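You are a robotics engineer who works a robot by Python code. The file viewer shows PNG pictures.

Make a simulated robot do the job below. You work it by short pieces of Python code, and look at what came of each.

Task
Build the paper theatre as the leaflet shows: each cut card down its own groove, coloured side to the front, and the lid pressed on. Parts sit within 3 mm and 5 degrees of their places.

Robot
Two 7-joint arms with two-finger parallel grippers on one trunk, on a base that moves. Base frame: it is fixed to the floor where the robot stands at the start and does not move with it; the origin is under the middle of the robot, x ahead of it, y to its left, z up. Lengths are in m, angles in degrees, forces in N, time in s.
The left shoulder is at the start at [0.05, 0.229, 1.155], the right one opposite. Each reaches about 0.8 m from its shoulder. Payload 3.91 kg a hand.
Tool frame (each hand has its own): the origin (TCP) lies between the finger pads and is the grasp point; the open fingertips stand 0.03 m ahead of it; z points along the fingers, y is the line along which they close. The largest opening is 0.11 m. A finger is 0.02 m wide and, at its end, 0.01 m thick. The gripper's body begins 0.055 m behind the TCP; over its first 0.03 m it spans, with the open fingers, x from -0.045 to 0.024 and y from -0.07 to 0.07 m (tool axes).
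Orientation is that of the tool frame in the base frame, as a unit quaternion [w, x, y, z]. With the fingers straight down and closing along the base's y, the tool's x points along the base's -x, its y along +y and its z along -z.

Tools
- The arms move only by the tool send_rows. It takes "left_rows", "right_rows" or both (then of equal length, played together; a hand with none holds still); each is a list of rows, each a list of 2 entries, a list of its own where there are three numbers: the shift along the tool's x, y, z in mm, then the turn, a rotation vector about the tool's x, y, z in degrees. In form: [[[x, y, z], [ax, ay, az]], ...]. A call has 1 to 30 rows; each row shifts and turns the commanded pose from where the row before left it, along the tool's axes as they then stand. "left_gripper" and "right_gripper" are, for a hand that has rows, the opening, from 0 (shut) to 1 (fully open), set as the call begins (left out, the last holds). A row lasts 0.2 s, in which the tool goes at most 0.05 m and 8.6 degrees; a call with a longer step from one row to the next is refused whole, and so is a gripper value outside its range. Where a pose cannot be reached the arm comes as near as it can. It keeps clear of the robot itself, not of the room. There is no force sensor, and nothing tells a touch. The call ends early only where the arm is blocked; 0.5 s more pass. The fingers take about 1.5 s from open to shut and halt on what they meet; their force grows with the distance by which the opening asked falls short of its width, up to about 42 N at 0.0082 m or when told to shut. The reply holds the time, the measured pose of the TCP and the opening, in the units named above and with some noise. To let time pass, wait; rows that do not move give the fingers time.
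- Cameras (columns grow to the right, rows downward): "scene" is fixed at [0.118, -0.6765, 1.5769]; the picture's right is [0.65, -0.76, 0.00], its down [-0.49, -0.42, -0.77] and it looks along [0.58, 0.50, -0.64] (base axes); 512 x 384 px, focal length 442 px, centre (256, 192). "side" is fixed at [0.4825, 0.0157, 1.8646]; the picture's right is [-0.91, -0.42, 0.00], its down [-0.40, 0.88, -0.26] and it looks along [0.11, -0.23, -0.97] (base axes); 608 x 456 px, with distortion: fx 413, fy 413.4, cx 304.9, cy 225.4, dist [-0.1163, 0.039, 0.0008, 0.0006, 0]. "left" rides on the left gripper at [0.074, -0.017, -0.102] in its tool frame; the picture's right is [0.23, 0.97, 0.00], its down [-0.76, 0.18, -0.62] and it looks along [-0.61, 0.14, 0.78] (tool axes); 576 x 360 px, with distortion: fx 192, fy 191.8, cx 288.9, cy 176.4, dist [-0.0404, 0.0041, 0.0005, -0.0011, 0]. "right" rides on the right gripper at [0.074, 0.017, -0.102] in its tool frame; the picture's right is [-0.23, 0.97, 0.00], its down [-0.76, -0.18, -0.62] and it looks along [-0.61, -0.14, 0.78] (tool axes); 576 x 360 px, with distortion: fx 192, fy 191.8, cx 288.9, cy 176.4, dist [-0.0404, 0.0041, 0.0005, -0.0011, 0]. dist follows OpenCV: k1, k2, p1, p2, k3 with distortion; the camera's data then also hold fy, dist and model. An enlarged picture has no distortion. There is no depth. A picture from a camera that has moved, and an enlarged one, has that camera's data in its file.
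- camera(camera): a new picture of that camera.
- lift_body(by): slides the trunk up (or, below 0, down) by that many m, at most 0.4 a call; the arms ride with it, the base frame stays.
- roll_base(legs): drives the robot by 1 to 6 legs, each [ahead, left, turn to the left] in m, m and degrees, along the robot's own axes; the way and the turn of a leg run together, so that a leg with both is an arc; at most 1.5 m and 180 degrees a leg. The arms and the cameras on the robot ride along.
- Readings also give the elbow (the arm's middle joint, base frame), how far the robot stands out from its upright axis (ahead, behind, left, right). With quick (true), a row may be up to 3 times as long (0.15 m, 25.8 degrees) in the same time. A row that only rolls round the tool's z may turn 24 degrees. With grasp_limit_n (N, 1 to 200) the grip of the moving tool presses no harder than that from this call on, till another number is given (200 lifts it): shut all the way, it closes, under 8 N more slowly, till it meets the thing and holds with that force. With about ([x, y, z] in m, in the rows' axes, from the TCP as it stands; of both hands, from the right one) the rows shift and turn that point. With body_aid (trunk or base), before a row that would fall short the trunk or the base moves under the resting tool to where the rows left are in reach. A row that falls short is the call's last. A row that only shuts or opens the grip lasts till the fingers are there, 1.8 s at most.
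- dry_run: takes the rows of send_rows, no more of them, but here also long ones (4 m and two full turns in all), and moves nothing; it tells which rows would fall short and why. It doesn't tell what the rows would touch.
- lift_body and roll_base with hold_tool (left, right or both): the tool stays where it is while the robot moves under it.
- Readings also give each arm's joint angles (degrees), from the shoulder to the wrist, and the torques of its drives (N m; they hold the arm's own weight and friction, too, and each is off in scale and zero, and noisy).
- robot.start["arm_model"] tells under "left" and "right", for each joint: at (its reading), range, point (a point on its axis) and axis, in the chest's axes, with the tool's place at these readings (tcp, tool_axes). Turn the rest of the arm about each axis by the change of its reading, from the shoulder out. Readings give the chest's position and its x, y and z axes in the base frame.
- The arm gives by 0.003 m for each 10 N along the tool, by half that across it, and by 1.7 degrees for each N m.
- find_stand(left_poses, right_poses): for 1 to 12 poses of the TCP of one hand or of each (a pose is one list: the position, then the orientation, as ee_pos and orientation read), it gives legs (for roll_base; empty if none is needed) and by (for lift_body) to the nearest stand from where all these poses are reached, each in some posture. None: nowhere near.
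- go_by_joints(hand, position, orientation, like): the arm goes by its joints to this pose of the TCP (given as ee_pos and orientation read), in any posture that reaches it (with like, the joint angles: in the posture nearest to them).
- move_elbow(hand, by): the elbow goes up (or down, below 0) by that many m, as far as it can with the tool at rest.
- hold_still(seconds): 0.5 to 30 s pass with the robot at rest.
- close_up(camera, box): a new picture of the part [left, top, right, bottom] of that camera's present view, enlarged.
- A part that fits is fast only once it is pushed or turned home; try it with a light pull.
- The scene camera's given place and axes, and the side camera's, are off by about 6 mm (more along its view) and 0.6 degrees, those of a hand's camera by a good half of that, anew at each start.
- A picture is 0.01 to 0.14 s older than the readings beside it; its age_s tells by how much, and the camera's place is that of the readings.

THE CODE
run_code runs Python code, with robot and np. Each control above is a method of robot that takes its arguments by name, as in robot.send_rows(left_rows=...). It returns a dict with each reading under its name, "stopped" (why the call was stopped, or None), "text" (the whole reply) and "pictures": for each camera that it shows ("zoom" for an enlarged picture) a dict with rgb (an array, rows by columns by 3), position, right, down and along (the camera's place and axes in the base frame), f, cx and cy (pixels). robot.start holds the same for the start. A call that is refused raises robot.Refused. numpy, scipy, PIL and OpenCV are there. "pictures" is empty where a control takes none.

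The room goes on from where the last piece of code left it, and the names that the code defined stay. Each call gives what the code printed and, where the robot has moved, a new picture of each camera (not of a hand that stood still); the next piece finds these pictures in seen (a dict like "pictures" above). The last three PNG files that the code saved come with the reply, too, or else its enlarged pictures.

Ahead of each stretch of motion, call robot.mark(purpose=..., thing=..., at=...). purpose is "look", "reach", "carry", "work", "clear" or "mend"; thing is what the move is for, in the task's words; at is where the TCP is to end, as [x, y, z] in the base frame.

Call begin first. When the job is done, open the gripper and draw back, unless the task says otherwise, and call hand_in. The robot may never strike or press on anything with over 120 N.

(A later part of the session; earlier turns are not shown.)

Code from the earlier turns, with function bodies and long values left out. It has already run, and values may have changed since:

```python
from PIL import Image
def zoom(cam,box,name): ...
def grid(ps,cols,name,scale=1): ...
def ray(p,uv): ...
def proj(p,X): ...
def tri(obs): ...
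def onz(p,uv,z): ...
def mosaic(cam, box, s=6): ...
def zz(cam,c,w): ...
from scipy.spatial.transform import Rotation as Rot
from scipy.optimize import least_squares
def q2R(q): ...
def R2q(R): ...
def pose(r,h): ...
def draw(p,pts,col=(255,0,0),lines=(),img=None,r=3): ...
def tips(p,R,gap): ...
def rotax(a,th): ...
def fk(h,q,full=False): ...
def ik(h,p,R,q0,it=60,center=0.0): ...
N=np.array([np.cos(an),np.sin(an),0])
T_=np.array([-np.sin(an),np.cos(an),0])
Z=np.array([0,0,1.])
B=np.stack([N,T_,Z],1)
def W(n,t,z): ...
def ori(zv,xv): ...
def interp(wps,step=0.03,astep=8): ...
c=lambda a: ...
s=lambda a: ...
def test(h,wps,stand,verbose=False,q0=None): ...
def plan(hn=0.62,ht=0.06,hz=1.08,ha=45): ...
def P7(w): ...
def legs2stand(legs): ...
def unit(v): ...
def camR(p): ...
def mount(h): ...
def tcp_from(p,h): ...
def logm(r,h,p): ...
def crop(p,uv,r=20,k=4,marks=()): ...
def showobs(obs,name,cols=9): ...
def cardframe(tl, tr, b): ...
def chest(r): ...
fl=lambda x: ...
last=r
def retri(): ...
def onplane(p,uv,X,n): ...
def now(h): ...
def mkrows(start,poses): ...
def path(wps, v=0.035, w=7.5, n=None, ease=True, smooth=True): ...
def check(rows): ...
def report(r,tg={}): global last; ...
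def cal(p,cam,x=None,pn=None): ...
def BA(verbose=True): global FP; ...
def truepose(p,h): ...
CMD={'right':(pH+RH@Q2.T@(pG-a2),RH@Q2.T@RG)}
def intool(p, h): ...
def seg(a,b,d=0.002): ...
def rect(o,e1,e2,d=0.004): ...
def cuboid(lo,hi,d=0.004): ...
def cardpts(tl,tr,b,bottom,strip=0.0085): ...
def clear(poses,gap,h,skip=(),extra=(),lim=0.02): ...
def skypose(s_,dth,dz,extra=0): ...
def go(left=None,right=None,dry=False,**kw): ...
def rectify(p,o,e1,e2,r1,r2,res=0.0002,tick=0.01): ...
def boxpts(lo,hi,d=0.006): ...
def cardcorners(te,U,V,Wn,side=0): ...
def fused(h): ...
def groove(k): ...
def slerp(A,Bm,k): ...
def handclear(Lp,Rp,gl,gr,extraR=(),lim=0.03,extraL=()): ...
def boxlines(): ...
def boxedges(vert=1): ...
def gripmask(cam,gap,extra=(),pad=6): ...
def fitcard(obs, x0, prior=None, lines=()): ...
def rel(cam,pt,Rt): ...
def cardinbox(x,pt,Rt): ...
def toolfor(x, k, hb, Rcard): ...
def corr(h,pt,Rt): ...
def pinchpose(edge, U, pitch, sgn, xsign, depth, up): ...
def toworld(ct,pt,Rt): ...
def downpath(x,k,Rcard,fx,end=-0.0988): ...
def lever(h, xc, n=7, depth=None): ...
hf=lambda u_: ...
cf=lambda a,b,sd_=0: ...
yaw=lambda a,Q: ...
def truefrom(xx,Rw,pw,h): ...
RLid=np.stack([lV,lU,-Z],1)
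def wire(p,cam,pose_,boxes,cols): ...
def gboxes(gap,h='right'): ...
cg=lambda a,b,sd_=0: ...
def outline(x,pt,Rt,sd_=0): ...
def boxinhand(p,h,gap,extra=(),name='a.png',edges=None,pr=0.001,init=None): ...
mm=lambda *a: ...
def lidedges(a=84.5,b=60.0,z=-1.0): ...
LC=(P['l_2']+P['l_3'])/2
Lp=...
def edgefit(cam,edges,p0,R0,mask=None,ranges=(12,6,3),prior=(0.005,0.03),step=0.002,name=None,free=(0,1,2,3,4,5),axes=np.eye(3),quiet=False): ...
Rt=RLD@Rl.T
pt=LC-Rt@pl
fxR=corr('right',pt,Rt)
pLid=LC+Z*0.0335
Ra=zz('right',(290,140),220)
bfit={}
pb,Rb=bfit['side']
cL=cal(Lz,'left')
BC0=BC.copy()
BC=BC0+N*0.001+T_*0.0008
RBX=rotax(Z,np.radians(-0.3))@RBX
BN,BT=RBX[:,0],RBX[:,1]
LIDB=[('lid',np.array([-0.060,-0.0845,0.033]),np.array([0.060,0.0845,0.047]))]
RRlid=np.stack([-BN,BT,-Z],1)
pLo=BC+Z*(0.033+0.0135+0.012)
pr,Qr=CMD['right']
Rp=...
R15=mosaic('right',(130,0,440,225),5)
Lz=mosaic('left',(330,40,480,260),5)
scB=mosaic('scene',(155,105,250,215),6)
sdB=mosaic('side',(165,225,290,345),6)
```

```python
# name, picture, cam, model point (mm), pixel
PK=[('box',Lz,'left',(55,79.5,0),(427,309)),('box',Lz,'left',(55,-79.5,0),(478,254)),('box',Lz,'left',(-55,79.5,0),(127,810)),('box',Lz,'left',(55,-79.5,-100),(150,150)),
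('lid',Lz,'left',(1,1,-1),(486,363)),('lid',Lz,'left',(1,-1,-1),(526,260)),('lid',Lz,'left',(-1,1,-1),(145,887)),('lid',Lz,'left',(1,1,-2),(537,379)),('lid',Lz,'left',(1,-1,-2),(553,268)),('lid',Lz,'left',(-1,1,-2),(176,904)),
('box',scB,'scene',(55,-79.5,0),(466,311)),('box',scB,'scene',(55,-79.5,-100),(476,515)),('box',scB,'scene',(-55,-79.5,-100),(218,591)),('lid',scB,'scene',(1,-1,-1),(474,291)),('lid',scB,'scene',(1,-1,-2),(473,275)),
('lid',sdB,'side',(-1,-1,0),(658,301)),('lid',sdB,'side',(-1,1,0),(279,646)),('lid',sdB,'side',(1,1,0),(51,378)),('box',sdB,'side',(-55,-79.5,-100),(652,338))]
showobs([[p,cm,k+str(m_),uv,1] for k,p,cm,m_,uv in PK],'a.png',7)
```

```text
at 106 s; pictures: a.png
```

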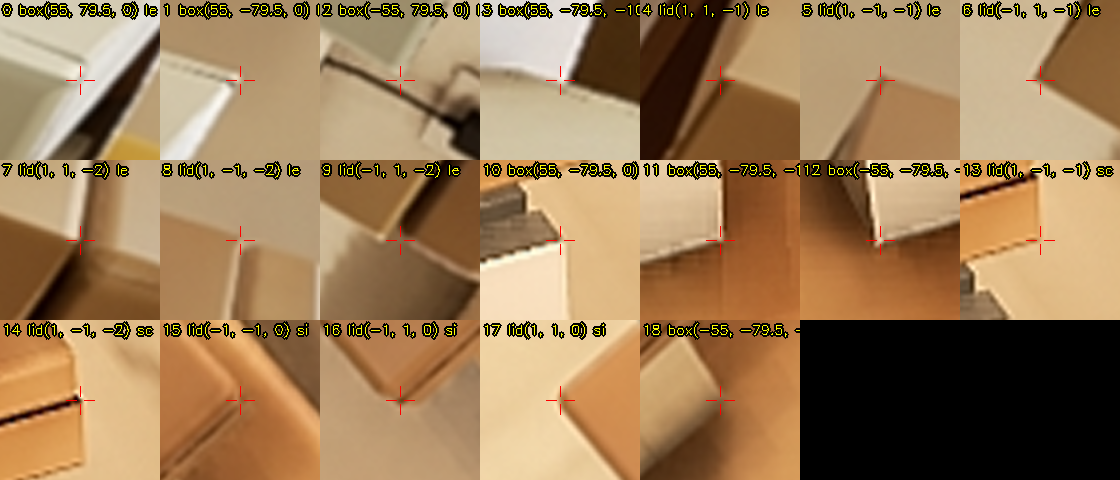

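```python
nud={0:(-1,1),1:(-1,0),2:(-2,-2.5),3:(0,-1),4:(1,0),8:(-1,0),9:(-3,-1),10:(0,-.5),11:(.5,0),12:(0,1),13:(-.5,-.5)}
PK=[(k,p,cm,m_,tuple(np.add(uv,nud.get(i,(0,0))))) for i,(k,p,cm,m_,uv) in enumerate(PK)]
def boxcam(p,cm):
    # camera in the box's frame
    pb,Rb=bfit[cm] if cm in bfit else (BC,RBX)
    return rel(cal(p,cm),pb,Rb)
def solve_lid(PK,fixdim=None,sk=0.008):
    cams={id(p):boxcam(p,cm) for k,p,cm,m_,uv in PK};cn=['left','scene','side']
    def res(x):
        out=[];Rl=Rot.from_rotvec(x[3:6]).as_matrix();a_,b_,hs=x[6:9]
        for k,p,cm,m_,uv in PK:
            if k=='box': X=np.array(m_)/1000
            else: X=x[:3]+Rl@np.array([m_[0]*a_,m_[1]*b_,{-1:0,-2:hs,0:hs+0.0035}[m_[2]]])
            j=9+6*cn.index(cm);X=Rot.from_rotvec(x[j+3:j+6]).apply(X)+x[j:j+3]
            out.append((proj(cams[id(p)],X)[0]-uv)/(1.0 if cm!='side' else 1.3))
        out+=[x[9:12]/0.003,x[12:15]/0.005,x[15:18]/0.0004,x[18:21]/0.002,x[21:24]/0.0004,x[24:27]/0.002,(x[6:9]-[0.060,0.0845,0.008])/(0.0007 if fixdim is None else 1e-5),x[3:5]/0.01]
        return np.concatenate(out)
    x0=np.r_[0,0,0.012,0,0,0,0.06,0.0845,0.008,np.zeros(18)]
    sol=least_squares(res,x0,x_scale=0.001);sd=np.sqrt(np.diag(np.linalg.pinv(sol.jac.T@sol.jac)));x=sol.x
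    print('skirt bottom centre mm',(x[:3]*1000).round(2),'sd',(sd[:3]*1000).round(2),'rot',np.degrees(x[3:6]).round(2),'sd',np.degrees(sd[3:6]).round(2),'dims',(x[6:9]*1000).round(1))
    print('res',sol.fun[:2*len(PK)].round(1),'Lcam',(x[9:12]*1000).round(1),np.degrees(x[12:15]).round(2));return x
xl=solve_lid(PK)
# lid in the right hand
ct=intool(R15,'right');RLT=np.array([[0,1,0],[1,0,0],[0,0,-1.]])
E=lidedges(z=-1.5);E[1]=(mm(-78,60,-13),mm(78,60,-13))
pl,Rl=edgefit(ct,E,mm(0,0,33),RLT,gripmask(ct,0.025),name='a.png',ranges=(10,5,3),free=(0,1,2,5))
print('lid in tool',pl*1000,np.degrees(Rot.from_matrix(Rl@RLT.T).as_rotvec()))
a,R=fused('right');print('by readings',(a+R@pl-BC)@RBX*1000,np.degrees(Rot.from_matrix(RBX.T@R@Rl@np.array([[0,1,0],[-1,0,0],[0,0,1.]])).as_rotvec()))
```

```text
skirt bottom centre mm [-6.29 -0.09 11.73] sd [0.19 0.32 0.19] rot [0.29 0.54 1.78] sd [0.1  0.13 0.08] dims [60.8 84.1  7. ]
res [ 0.  -0.   2.3  1.3  0.4 -1.  -3.4 -0.6  0.4 -0.3 -0.5 -0.1 -0.1 -0.6 -0.5  0.7  0.8  0.3  0.1  0.2  1.1  0.9  0.3 -1.1 -1.4  0.   0.4  0.1  0.4  0.4 -0.4
  0.3 -0.6  0.6  0.1 -0.7  1.3 -0.6] Lcam [ 1.5 -1.2  0. ] [-0.23 -0.02 -0.15]
edgefit n 199 med 0.69 per edge [-0.1, 0.0, 0.0, 0.0]
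lid in tool [ 1.9911  0.173  32.7183] [ 0.      0.     -1.1793]
by readings [-5.7046  0.1761 25.4813] [0.1366 0.1676 1.3213]
at 106 s; pictures: a.png
```

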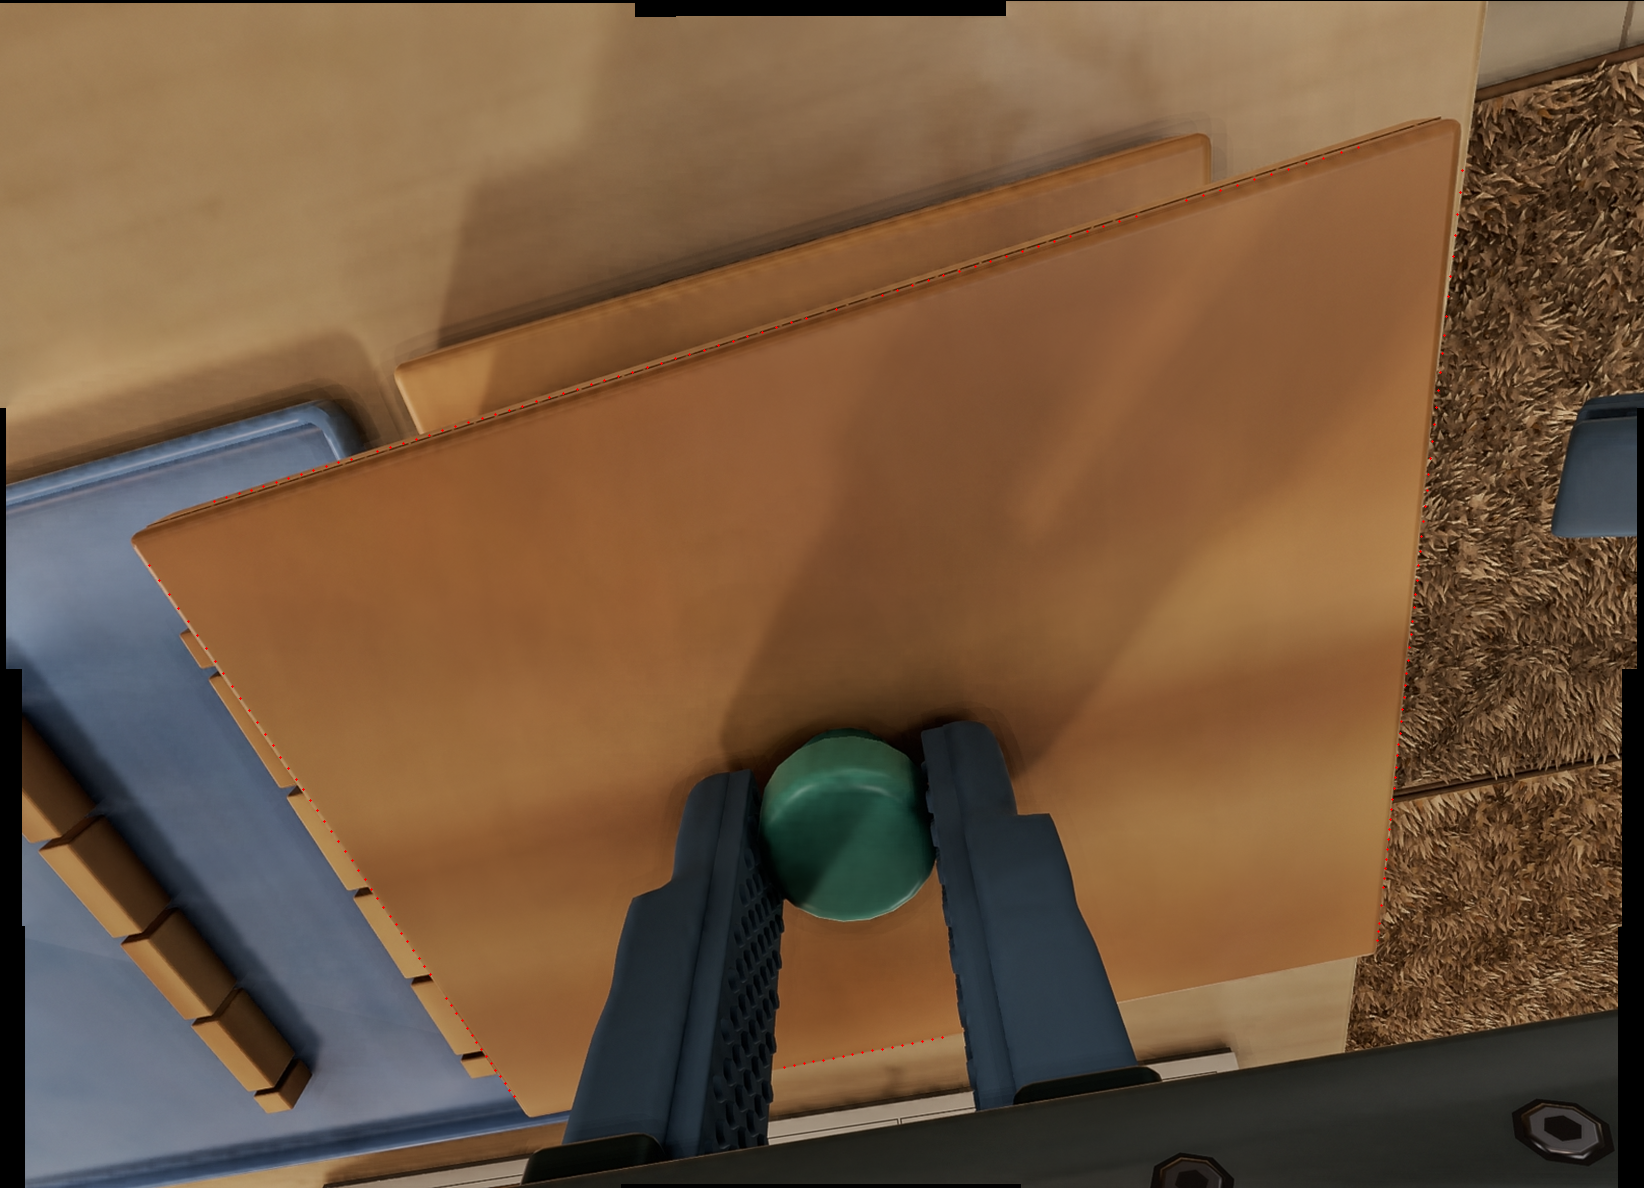

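```python
pr,Qr=CMD['right'];cl=pr+Qr@mm(2,0.2,46)
def lidmove(dp,drot):
    dR=Rot.from_rotvec(RBX@np.radians(drot)).as_matrix();return cl+RBX@mm(*dp)+dR@(pr-cl),dR@Qr
Rp=[lidmove(np.array([6.1,0.05,-8.5])*np.array([k,k,k**1.5]),np.array([-0.25,-0.35,-1.6])*k) for k in(0.3,0.65,0.88,0.97,1)]
r=go(right=Rp)
Lz=mosaic('left',(330,40,480,260),5)
scB=mosaic('scene',(155,105,250,215),6);sdB=mosaic('side',(165,225,290,345),6)
pics={'left':Lz,'scene':scB,'side':sdB}
def lidpt(m_,x): return x[:3]+Rot.from_rotvec(x[3:6]).apply(np.array([m_[0]*x[6],m_[1]*x[7],{-1:0,-2:x[8],0:x[8]+0.0035}[m_[2]]]))
xp=xl.copy();xp[:6]=[0,0,0.0032,0,0,0]
PK2=[]
for k,p,cm,m_,uv in PK:
    f=lambda x,pp:proj(boxcam(pp,cm),np.array(m_)/1000 if k=='box' else lidpt(m_,x))[0]
    PK2.append((k,pics[cm],cm,m_,tuple(np.array(uv)+f(xp,pics[cm])-f(xl,p))))
showobs([[p,cm,f'{k}',uv,1] for k,p,cm,m_,uv in PK2],'a.png',7)
Image.fromarray(Lz['rgb']).save('b.png')
```

```text
right rows,mm,deg [5.0, 3.7, 0.6]
t 106.7 stopped None
left ntz [0.6296 0.4542 0.9517] gap 0.0055 q [90.4, 69.7, -108.3, 80.8, -28.9, 71.6, -9.4]
right ntz [0.6321 0.2791 1.042 ] gap 0.0243 q [97.7, -16.1, -85.2, 53.0, -85.9, 96.5, -109.1] err mm [-2.3  1.4  0. ] deg [0.27 0.09 0.28]
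right reading err [-1.1 -0.1  0.4]
at 107 s; pictures: scene, right, side, a.png, b.png
```

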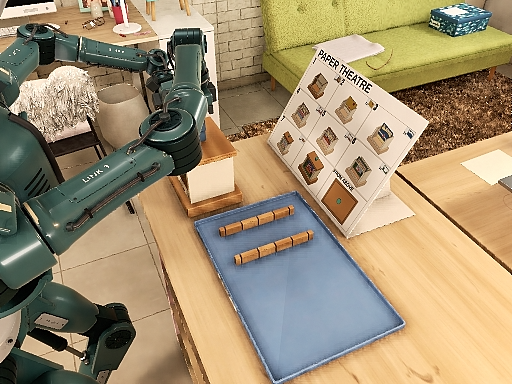

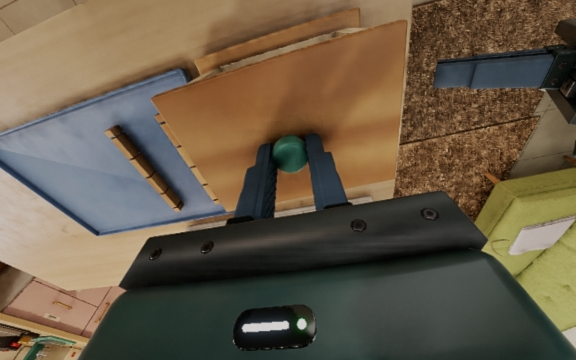

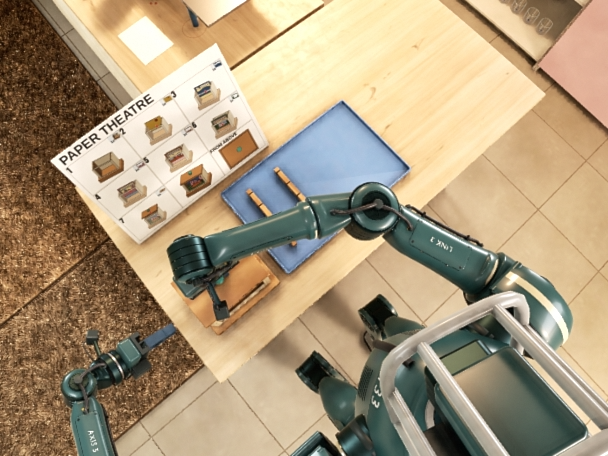

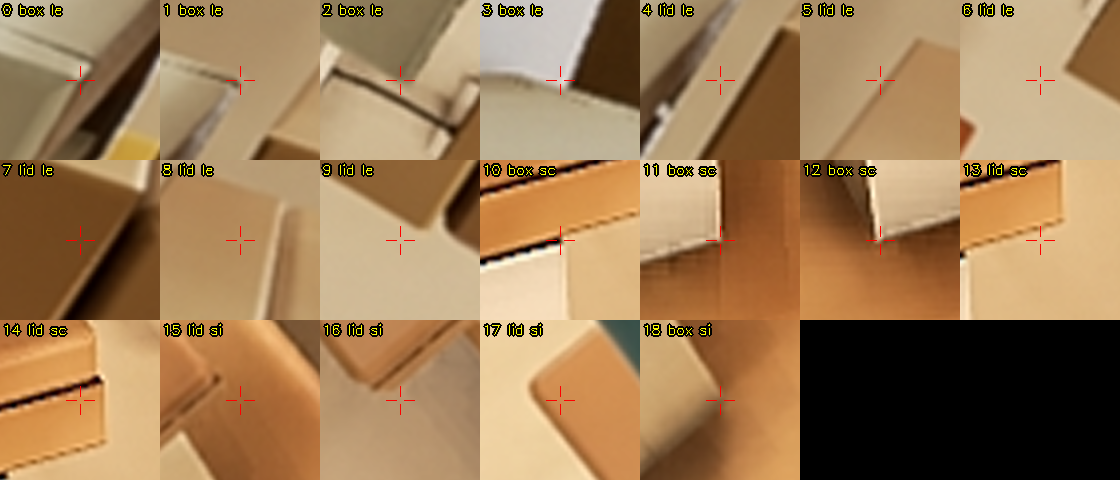

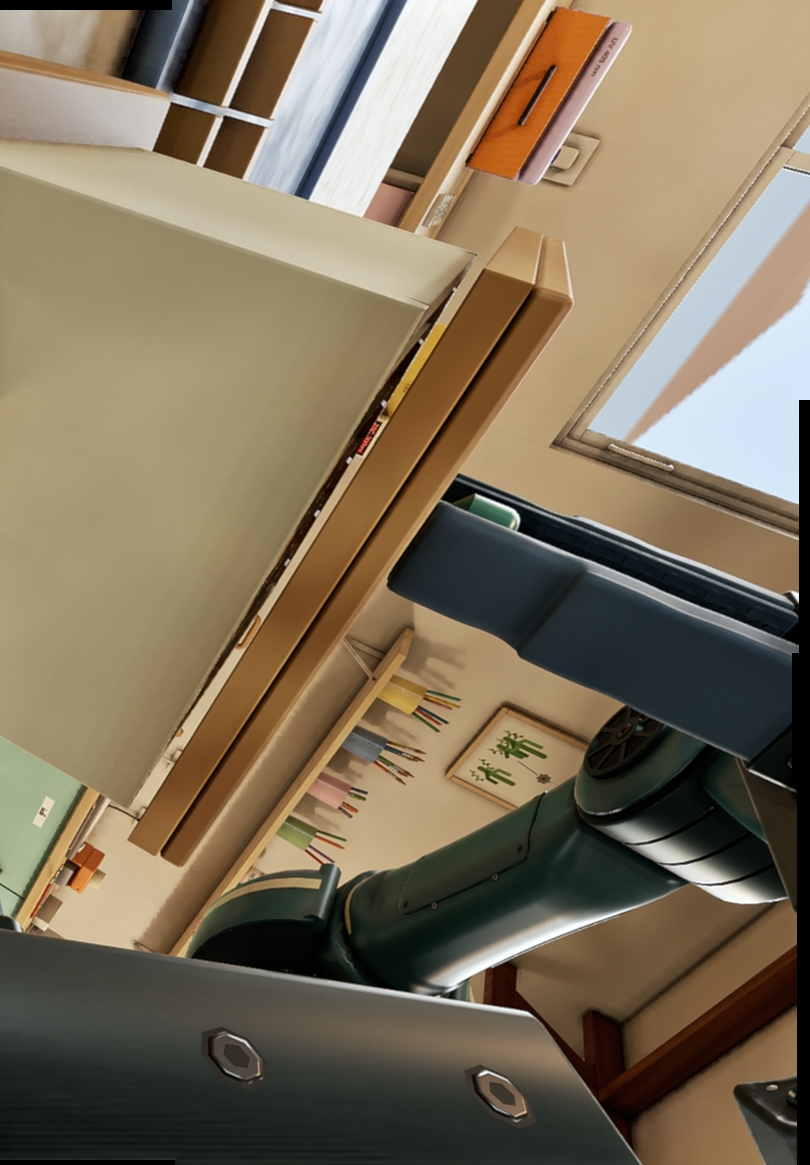

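```python
nud={4:(15.5,-13),5:(9.5,-10),6:(6,-2.5),7:(15.5,-12.5),8:(10,-9.5),9:(6,-3),13:(5.5,-5),14:(5,-5),15:(-5.5,-5),16:(-7,-3),17:(-7.5,-3)}
PK=[(k,p,cm,m_,tuple(np.add(uv,nud.get(i,(0,0))))) for i,(k,p,cm,m_,uv) in enumerate(PK2)]
xl=solve_lid(PK)
# the left wall's plane, seen by the left camera: overhang at front and back
cLb=boxcam(Lz,'left')
for nm,uv,b in [('box back',(426,310),79.5),('box front',(125,807.5),79.5),('lid back',PK[4][4],84.3+xl[1]*1000),('lid front',PK[6][4],84.3+xl[1]*1000)]:
    print(nm,(onplane(cLb,uv,mm(0,b,0),np.array([0,1.,0]))*1000).round(1))
```

```text
skirt bottom centre mm [2.39 0.96 4.03] sd [0.18 0.32 0.18] rot [ 0.02 -0.02  0.18] sd [0.1  0.13 0.08] dims [60.8 84.3  6.9]
res [-0.   0.   2.3  1.2  0.4 -1.  -3.3 -0.8  0.1 -0.  -0.3  0.3 -0.1 -0.7 -0.2  0.4  0.5  0.1  0.2  0.5  1.   0.8  0.2 -1.1 -1.5 -0.   0.3  0.1  0.9  0.5 -0.8
  0.4 -0.3  0.6  0.1 -0.5  1.4 -0.6] Lcam [ 1.5 -1.2  0. ] [-0.22 -0.03 -0.14]
box back [56.8 79.5 -0.2]
box front [-52.9  79.5  -0.2]
lid back [64.7 85.3  3.8]
lid front [-56.2  85.3   3.8]
at 107 s; pictures: none, as the robot has not moved
```

```python
def remeasure(xp):
    global PK2,pics
    pics={'left':mosaic('left',(330,40,480,260),5),'scene':mosaic('scene',(155,105,250,215),6),'side':mosaic('side',(165,225,290,345),6)}
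    PK2=[]
    for k,p,cm,m_,uv in PK:
        f=lambda x,pp:proj(boxcam(pp,cm),np.array(m_)/1000 if k=='box' else lidpt(m_,x))[0]
        PK2.append((k,pics[cm],cm,m_,tuple(np.array(uv)+f(xp,pics[cm])-f(xl,p))))
    showobs([[p,cm,f'{k}',uv,1] for k,p,cm,m_,uv in PK2],'a.png',7)
    Image.fromarray(pics['left']['rgb']).save('b.png')
pr,Qr=CMD['right'];cl=pr+Qr@mm(2,0.2,46)
Rp=[lidmove(np.array([-1.4,-0.6,-2.2])*k,np.array([0,0,-0.12])*k) for k in(0.5,0.85,1)]
r=go(right=Rp)
xp=xl.copy();xp[:6]=[0,0,0.0018,0,0,0];remeasure(xp)
```

```text
right rows,mm,deg [3.0, 1.3, 0.1]
t 107.7 stopped None
left ntz [0.6297 0.4543 0.9516] gap 0.0055 q [90.4, 69.7, -108.3, 80.8, -28.9, 71.6, -9.4]
right ntz [0.6326 0.278  1.04  ] gap 0.0243 q [97.4, -15.8, -85.4, 53.5, -86.1, 96.2, -108.9] err mm [-0.3  0.9  0.1] deg [ 0.29 -0.02  0.43]
right reading err [-0.1  0.5 -1.3]
at 108 s; pictures: scene, right, side, a.png, b.png
```

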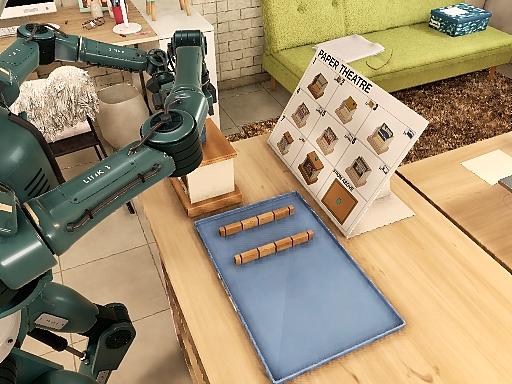

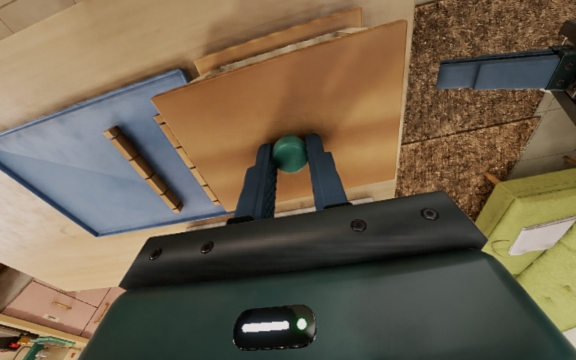

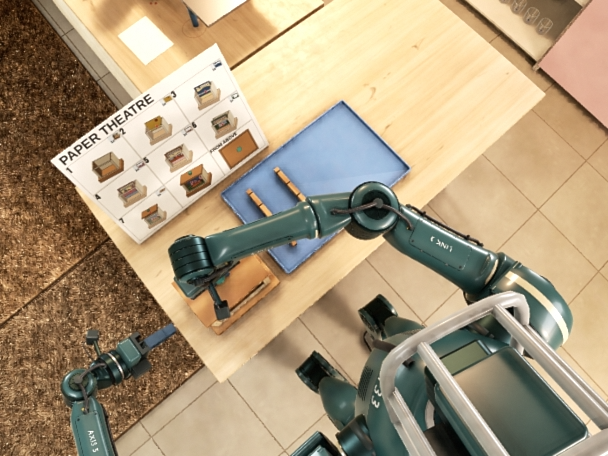

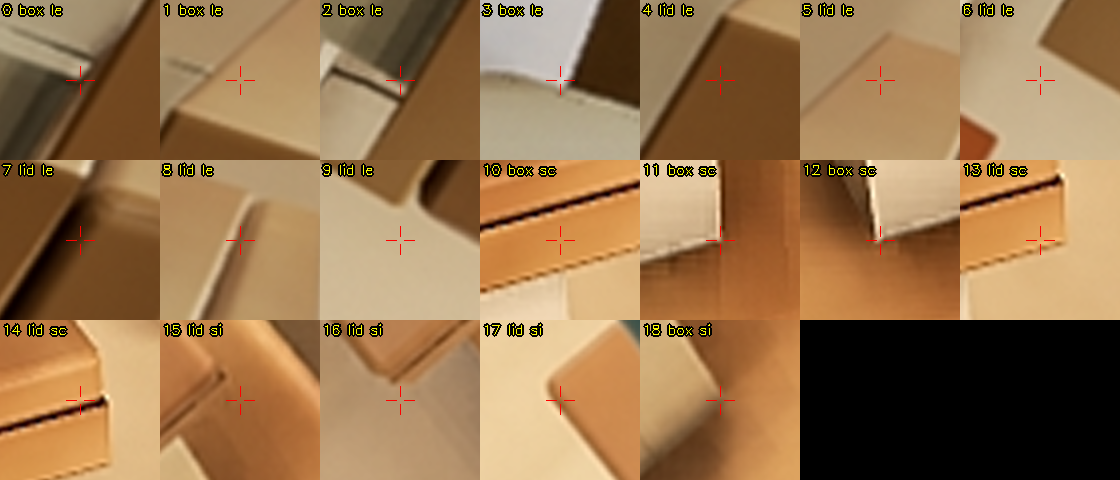

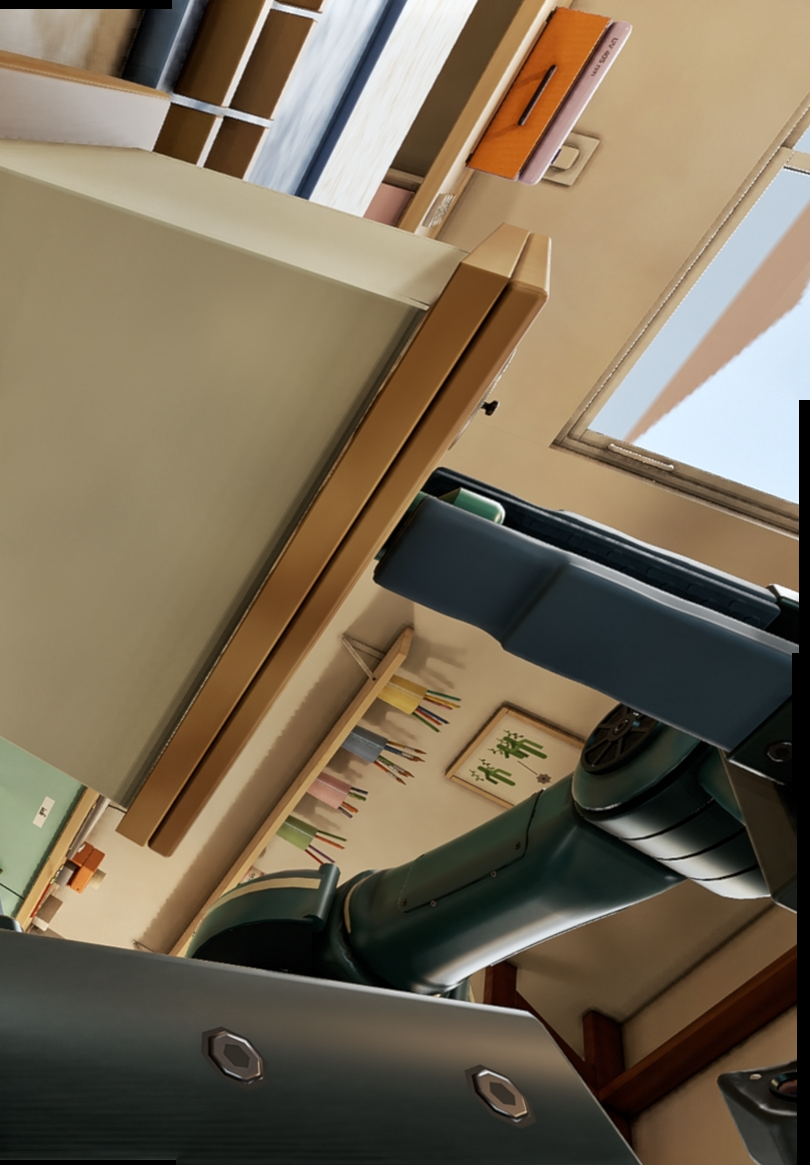

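```python
def upd(nud):
    global PK,xl
    PK=[(k,p,cm,m_,tuple(np.add(uv,nud.get(i,(0,0))))) for i,(k,p,cm,m_,uv) in enumerate(PK2)]
    xl=solve_lid(PK)
upd({4:(1,-16),5:(2,-12),6:(0,-9),7:(.5,-16),8:(2.5,-12),9:(0,-9),13:(6,0),14:(6,-1),15:(-4,-6),16:(-2,-5),17:(-3,-3)})
print(last['right_joint torques'],last['chest position'],last['robot x, y, heading'])
```

```text
skirt bottom centre mm [2.35 0.13 0.75] sd [0.18 0.32 0.18] rot [-0.    0.03  0.27] sd [0.1  0.13 0.08] dims [60.8 84.3  6.9]
res [ 0.  -0.1  2.2  1.1  0.4 -1.1 -3.4 -0.8 -0.2  0.2  0.   0.4 -0.1 -0.7  0.1  0.3  0.4  0.1  0.1  0.5  0.9  0.7  0.2 -1.3 -1.6 -0.1  0.5 -0.2  1.   1.3 -1.2
  0.6 -0.3  0.6  0.1 -0.7  1.5 -0.7] Lcam [ 1.5 -1.3  0. ] [-0.21 -0.02 -0.14]
[18.6, 1.57, 4.67, -0.99, 0.03, -0.04, -0.04] [0.2092, 0.0444, 1.1559] [0.2098, 0.0429, -24.3]
at 108 s; pictures: none, as the robot has not moved
```

```python
pr,Qr=CMD['right'];cl=pr+Qr@mm(2,0.2,46)
Rp=[lidmove(np.array([-1.9,-0.1,0.3])*k,np.array([0,0,-0.2])*k) for k in(0.5,0.85,1,1)]
r=go(right=Rp)
xp=xl.copy();xp[:6]=[0,0,0.001,0,0,0];remeasure(xp)
```

```text
right rows,mm,deg [4.0, 1.0, 0.1]
t 108.5 stopped None
left ntz [0.6297 0.4543 0.9516] gap 0.0055 q [90.4, 69.7, -108.3, 80.8, -28.9, 71.6, -9.4]
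right ntz [0.6293 0.2772 1.0414] gap 0.0243 q [97.5, -15.4, -85.3, 54.6, -85.9, 96.3, -107.6] err mm [-1.7  0.2  1.3] deg [ 0.37 -0.05 -0.07]
right reading err [ 0.4 -0.7  0.2]
at 109 s; pictures: scene, right, side, a.png, b.png
```

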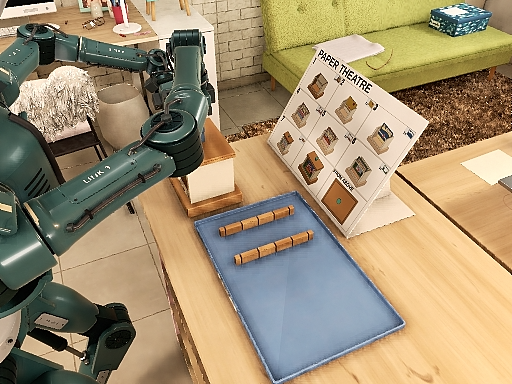

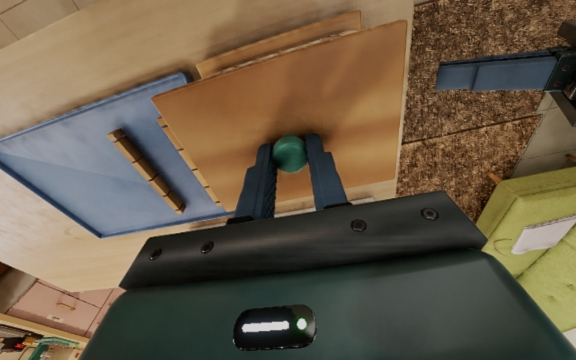

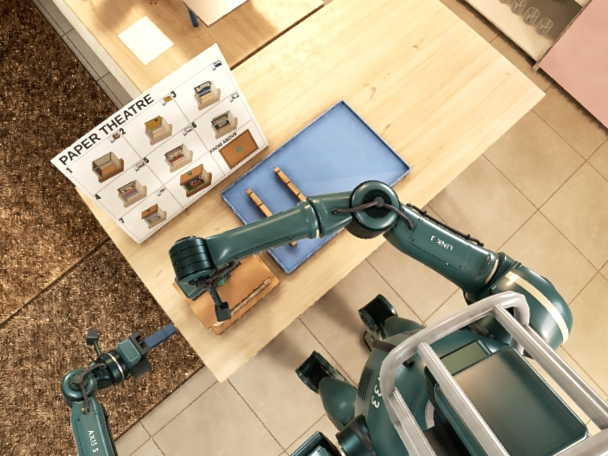

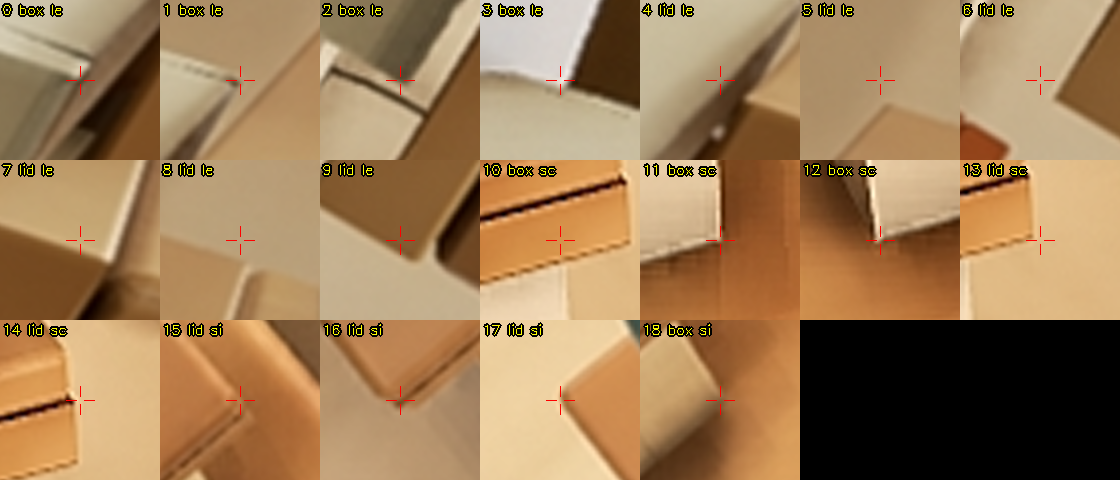

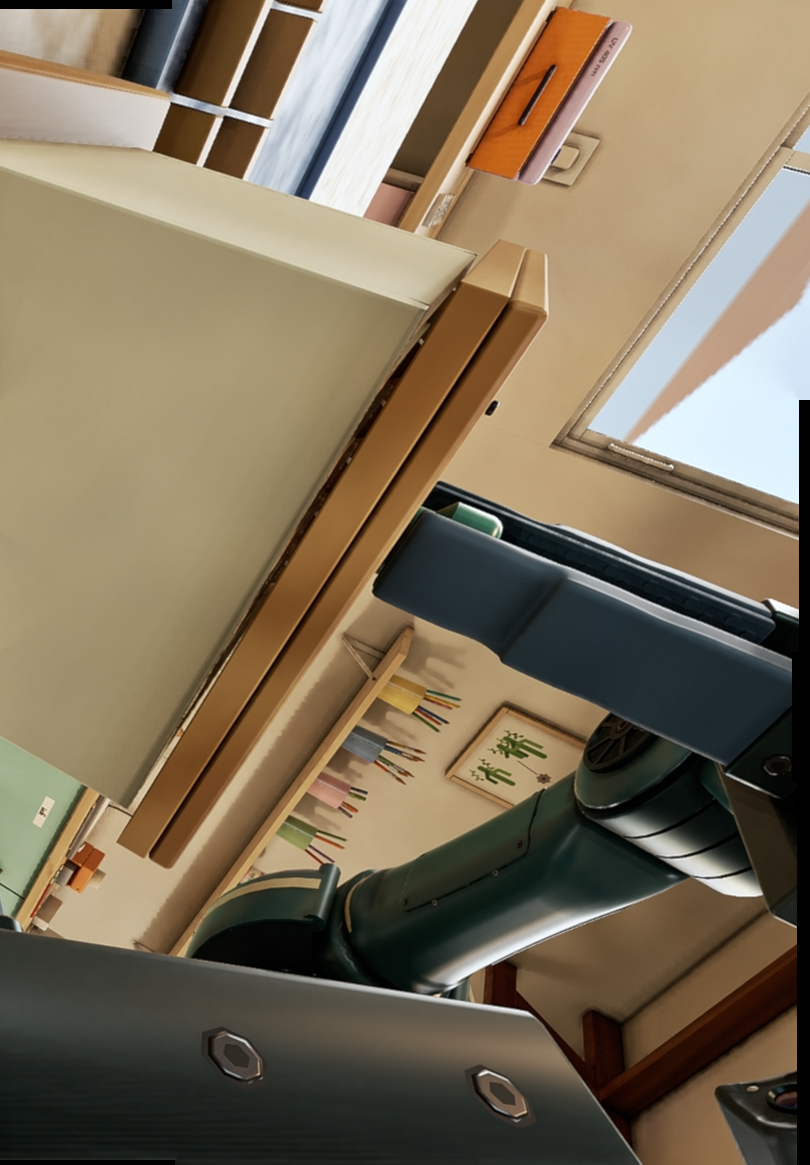

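```python
upd({4:(6,5),5:(2,6),6:(4,5),7:(6.5,5),8:(2,6),9:(4,5),13:(-2,0),14:(-2,0),15:(0,2),16:(0,1),17:(0,0)})
print(CMD['right'])
print(last['text'][:2500])
```

```text
skirt bottom centre mm [-0.77 -0.22  2.18] sd [0.18 0.32 0.18] rot [ 0.    0.09 -0.25] sd [0.1  0.13 0.08] dims [60.8 84.3  6.9]
res [ 0.1 -0.1  2.5  1.3  0.2 -0.9 -3.3 -0.7 -0.1  0.2 -0.2  0.2 -0.2 -0.8 -0.   0.3  0.2 -0.1  0.3  0.4  1.   1.1  0.2 -1.  -1.5  0.1  0.3 -0.7  0.9  0.7 -0.2
  0.5 -0.8  0.8  0.3 -0.8  1.2 -0.7] Lcam [ 1.5 -1.1  0.1] [-0.24 -0.03 -0.15]
(array([ 0.689 , -0.012 ,  1.0401]), array([[-0.8968,  0.4425,  0.0036],
       [ 0.4424,  0.8968, -0.0066],
       [-0.0062, -0.0043, -1.    ]]))
time_s: 108.5
left_ee_pos: [0.762, 0.1509, 0.9501]
left_orientation: [0.451, 0.866, -0.191, -0.097]
left_finger_gap: 0.0055
left_joint angles: [90.4, 69.7, -108.3, 80.8, -28.9, 71.6, -9.4]
left_joint torques: [12.73, 0.65, 4.65, 0.81, 0.91, 0.35, -0.06]
left_elbow: [0.5835, 0.4365, 1.1488]
right_ee_pos: [0.6891, -0.0128, 1.0403]
right_orientation: [0.003, 0.227, 0.974, 0.0]
right_finger_gap: 0.0243
right_joint angles: [97.5, -15.4, -85.3, 54.6, -85.9, 96.3, -107.6]
right_joint torques: [19.22, 1.76, 5.2, -0.55, 0.09, 0.01, -0.02]
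right_elbow: [0.4668, -0.2111, 1.197]
right joints allow a turn about the tool's z of: [280.0, -60.0]
trunk travel left (down, up): [-0.375, 0.128]
robot x, y, heading: [0.2098, 0.0429, -24.3]
stands out: [0.561, 0.295, 0.572, 0.295]
chest position: [0.2092, 0.0443, 1.1559]
chest axes: [[0.9111, -0.4122, -0.0001], [0.4122, 0.9111, 0.0], [0.0001, -0.0001, 1.0]]
at 109 s; pictures: none, as the robot has not moved
```

```python
pr,Qr=CMD['right']; cl=pr+Qr@mm(2,0.2,46)
ps=[lidmove((0.6,0.2,-1.5),(0,0,0.2)),lidmove((0.7,0.2,-4),(0,0,0.2)),lidmove((0.7,0.2,-7),(0,0,0.2)),lidmove((0.7,0.2,-10),(0,0,0.2))]
robot.mark(purpose='work',thing='lid',at=fl(ps[-1][0]))
r=go(right=ps)
print(r['right_joint torques'])
xp=xl.copy(); xp[:3]=xl[:3]+np.array([0.7,0.2,-9])*(0.001 if abs(xl[2])<0.1 else 1)
print(xl, xp)
remeasure(xp)
```

```text
right rows,mm,deg [4.0, 3.0, 0.2]
t 109.6 stopped None
left ntz [0.6297 0.4535 0.9511] gap 0.0055 q [90.4, 69.7, -108.3, 80.8, -28.9, 71.6, -9.4]
right ntz [0.6312 0.2778 1.0342] gap 0.0243 q [96.7, -15.6, -85.8, 54.2, -86.3, 95.6, -108.0] err mm [-0.5  0.6  4.1] deg [0.26 0.12 0.01]
right reading err [-0.1  1.5  1.7]
[15.93, 0.41, 3.98, -0.41, 0.04, -0.42, 0.03]
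[-0.0008 -0.0002  0.0022  0.      0.0015 -0.0044  0.0608  0.0843  0.0069  0.0015 -0.0011  0.0001 -0.0042 -0.0005 -0.0027 -0.0003  0.0002  0.0001 -0.0012
 -0.0014  0.0002  0.      0.0001 -0.      0.0011 -0.0003  0.0013] [-0.0001 -0.     -0.0068  0.      0.0015 -0.0044  0.0608  0.0843  0.0069  0.0015 -0.0011  0.0001 -0.0042 -0.0005 -0.0027 -0.0003  0.0002  0.0001 -0.0012
 -0.0014  0.0002  0.      0.0001 -0.      0.0011 -0.0003  0.0013]
at 110 s; pictures: scene, right, side, a.png, b.png
```

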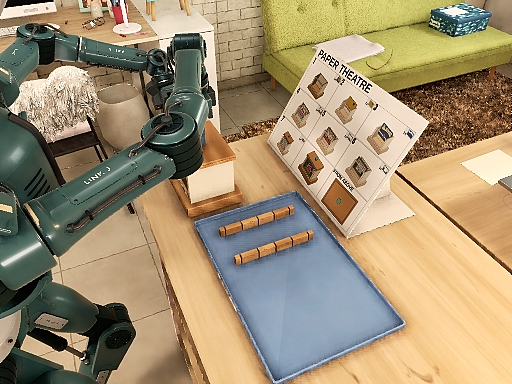

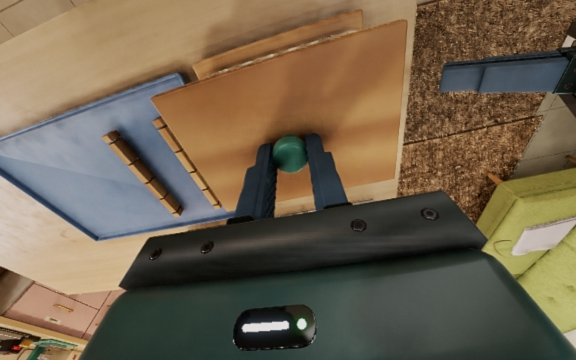

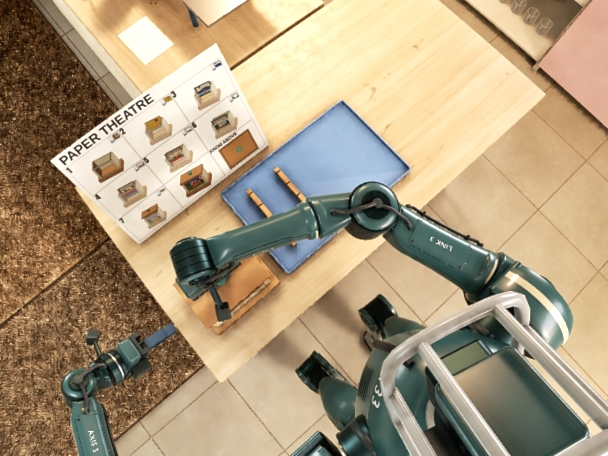

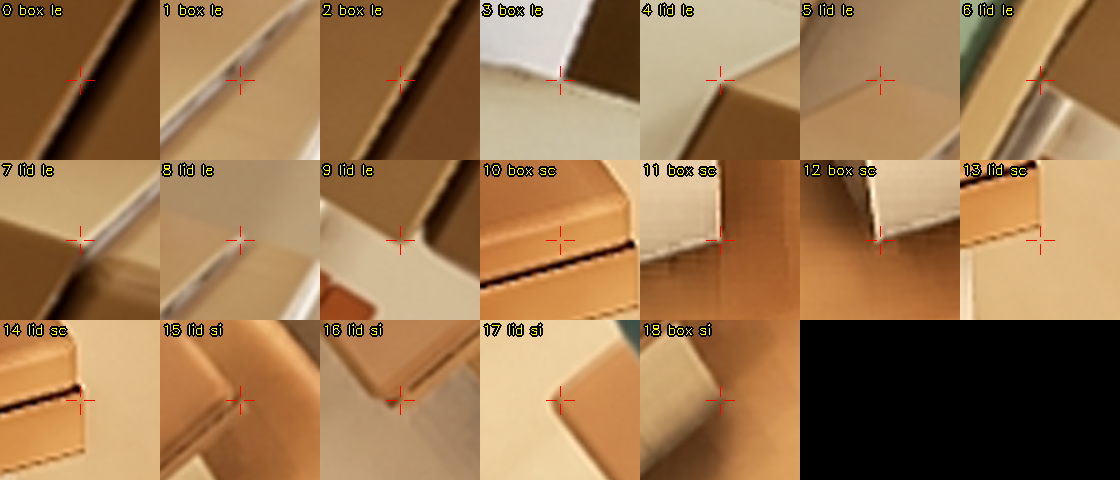

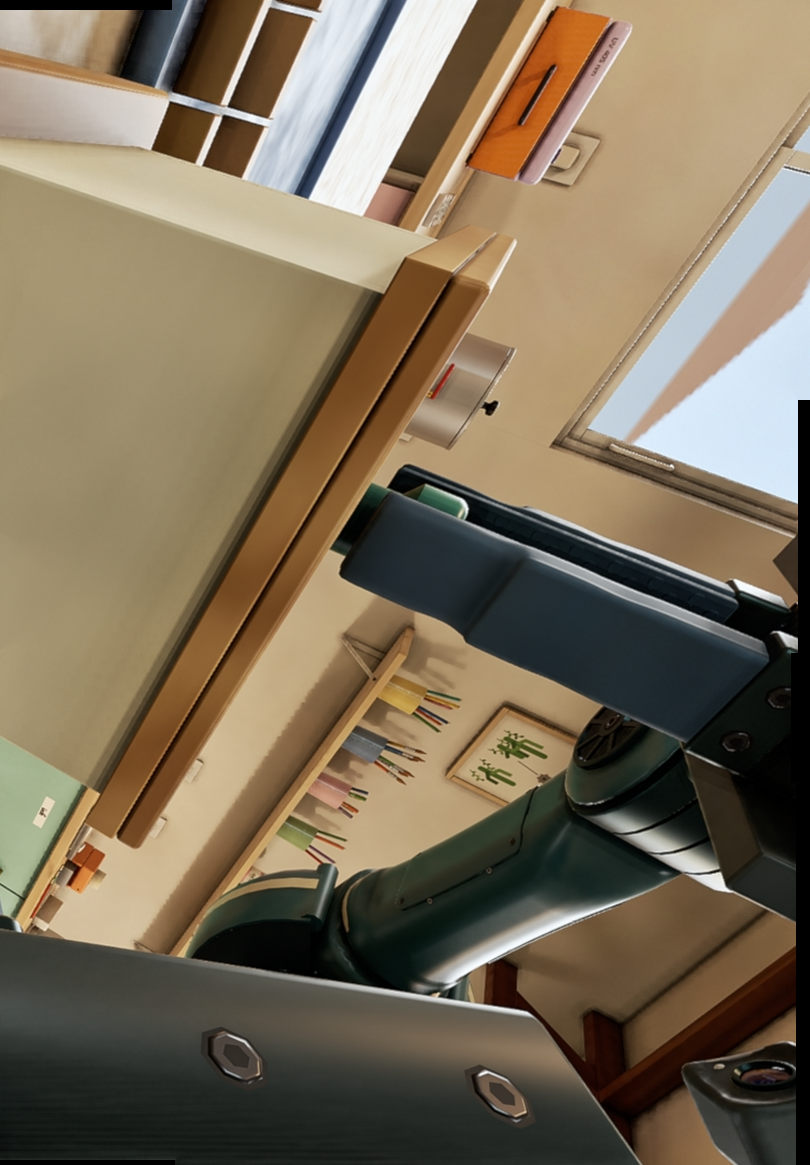

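```python
pics_a=pics
ps=[lidmove((0.7,0.2,-12.5),(0,0,0.2)),lidmove((0.7,0.2,-15),(0,0,0.2)),lidmove((0.7,0.2,-17),(0,0,0.2)),lidmove((0.7,0.2,-17),(0,0,0.2))]
robot.mark(purpose='work',thing='lid',at=fl(ps[-1][0]))
r=go(right=ps)
print(r['right_joint torques'])
remeasure(xp)
A=pics_a['left']['rgb'];Bq=pics['left']['rgb']
Image.fromarray(np.hstack([A[150:900,:600],Bq[150:900,:600]])).save('b.png')
Image.fromarray(np.hstack([pics_a['scene']['rgb'],pics['scene']['rgb']])).save('c.png')
```

```text
right rows,mm,deg [4.0, 2.5, 0.0]
t 110.4 stopped None
left ntz [0.6289 0.4538 0.95  ] gap 0.0055 q [90.3, 69.7, -108.4, 80.8, -28.9, 71.5, -9.6]
right ntz [0.6304 0.2784 1.032 ] gap 0.0243 q [96.5, -15.4, -85.9, 54.5, -86.5, 95.3, -107.9] err mm [-1.3  1.2  8.9] deg [ 0.42 -0.08 -0.05]
right reading err [ 0.2 -0.4  8.6]
[10.06, -0.29, 0.93, -0.99, -0.09, -0.14, 0.06]
at 110 s; pictures: scene, side, a.png, b.png, c.png
```

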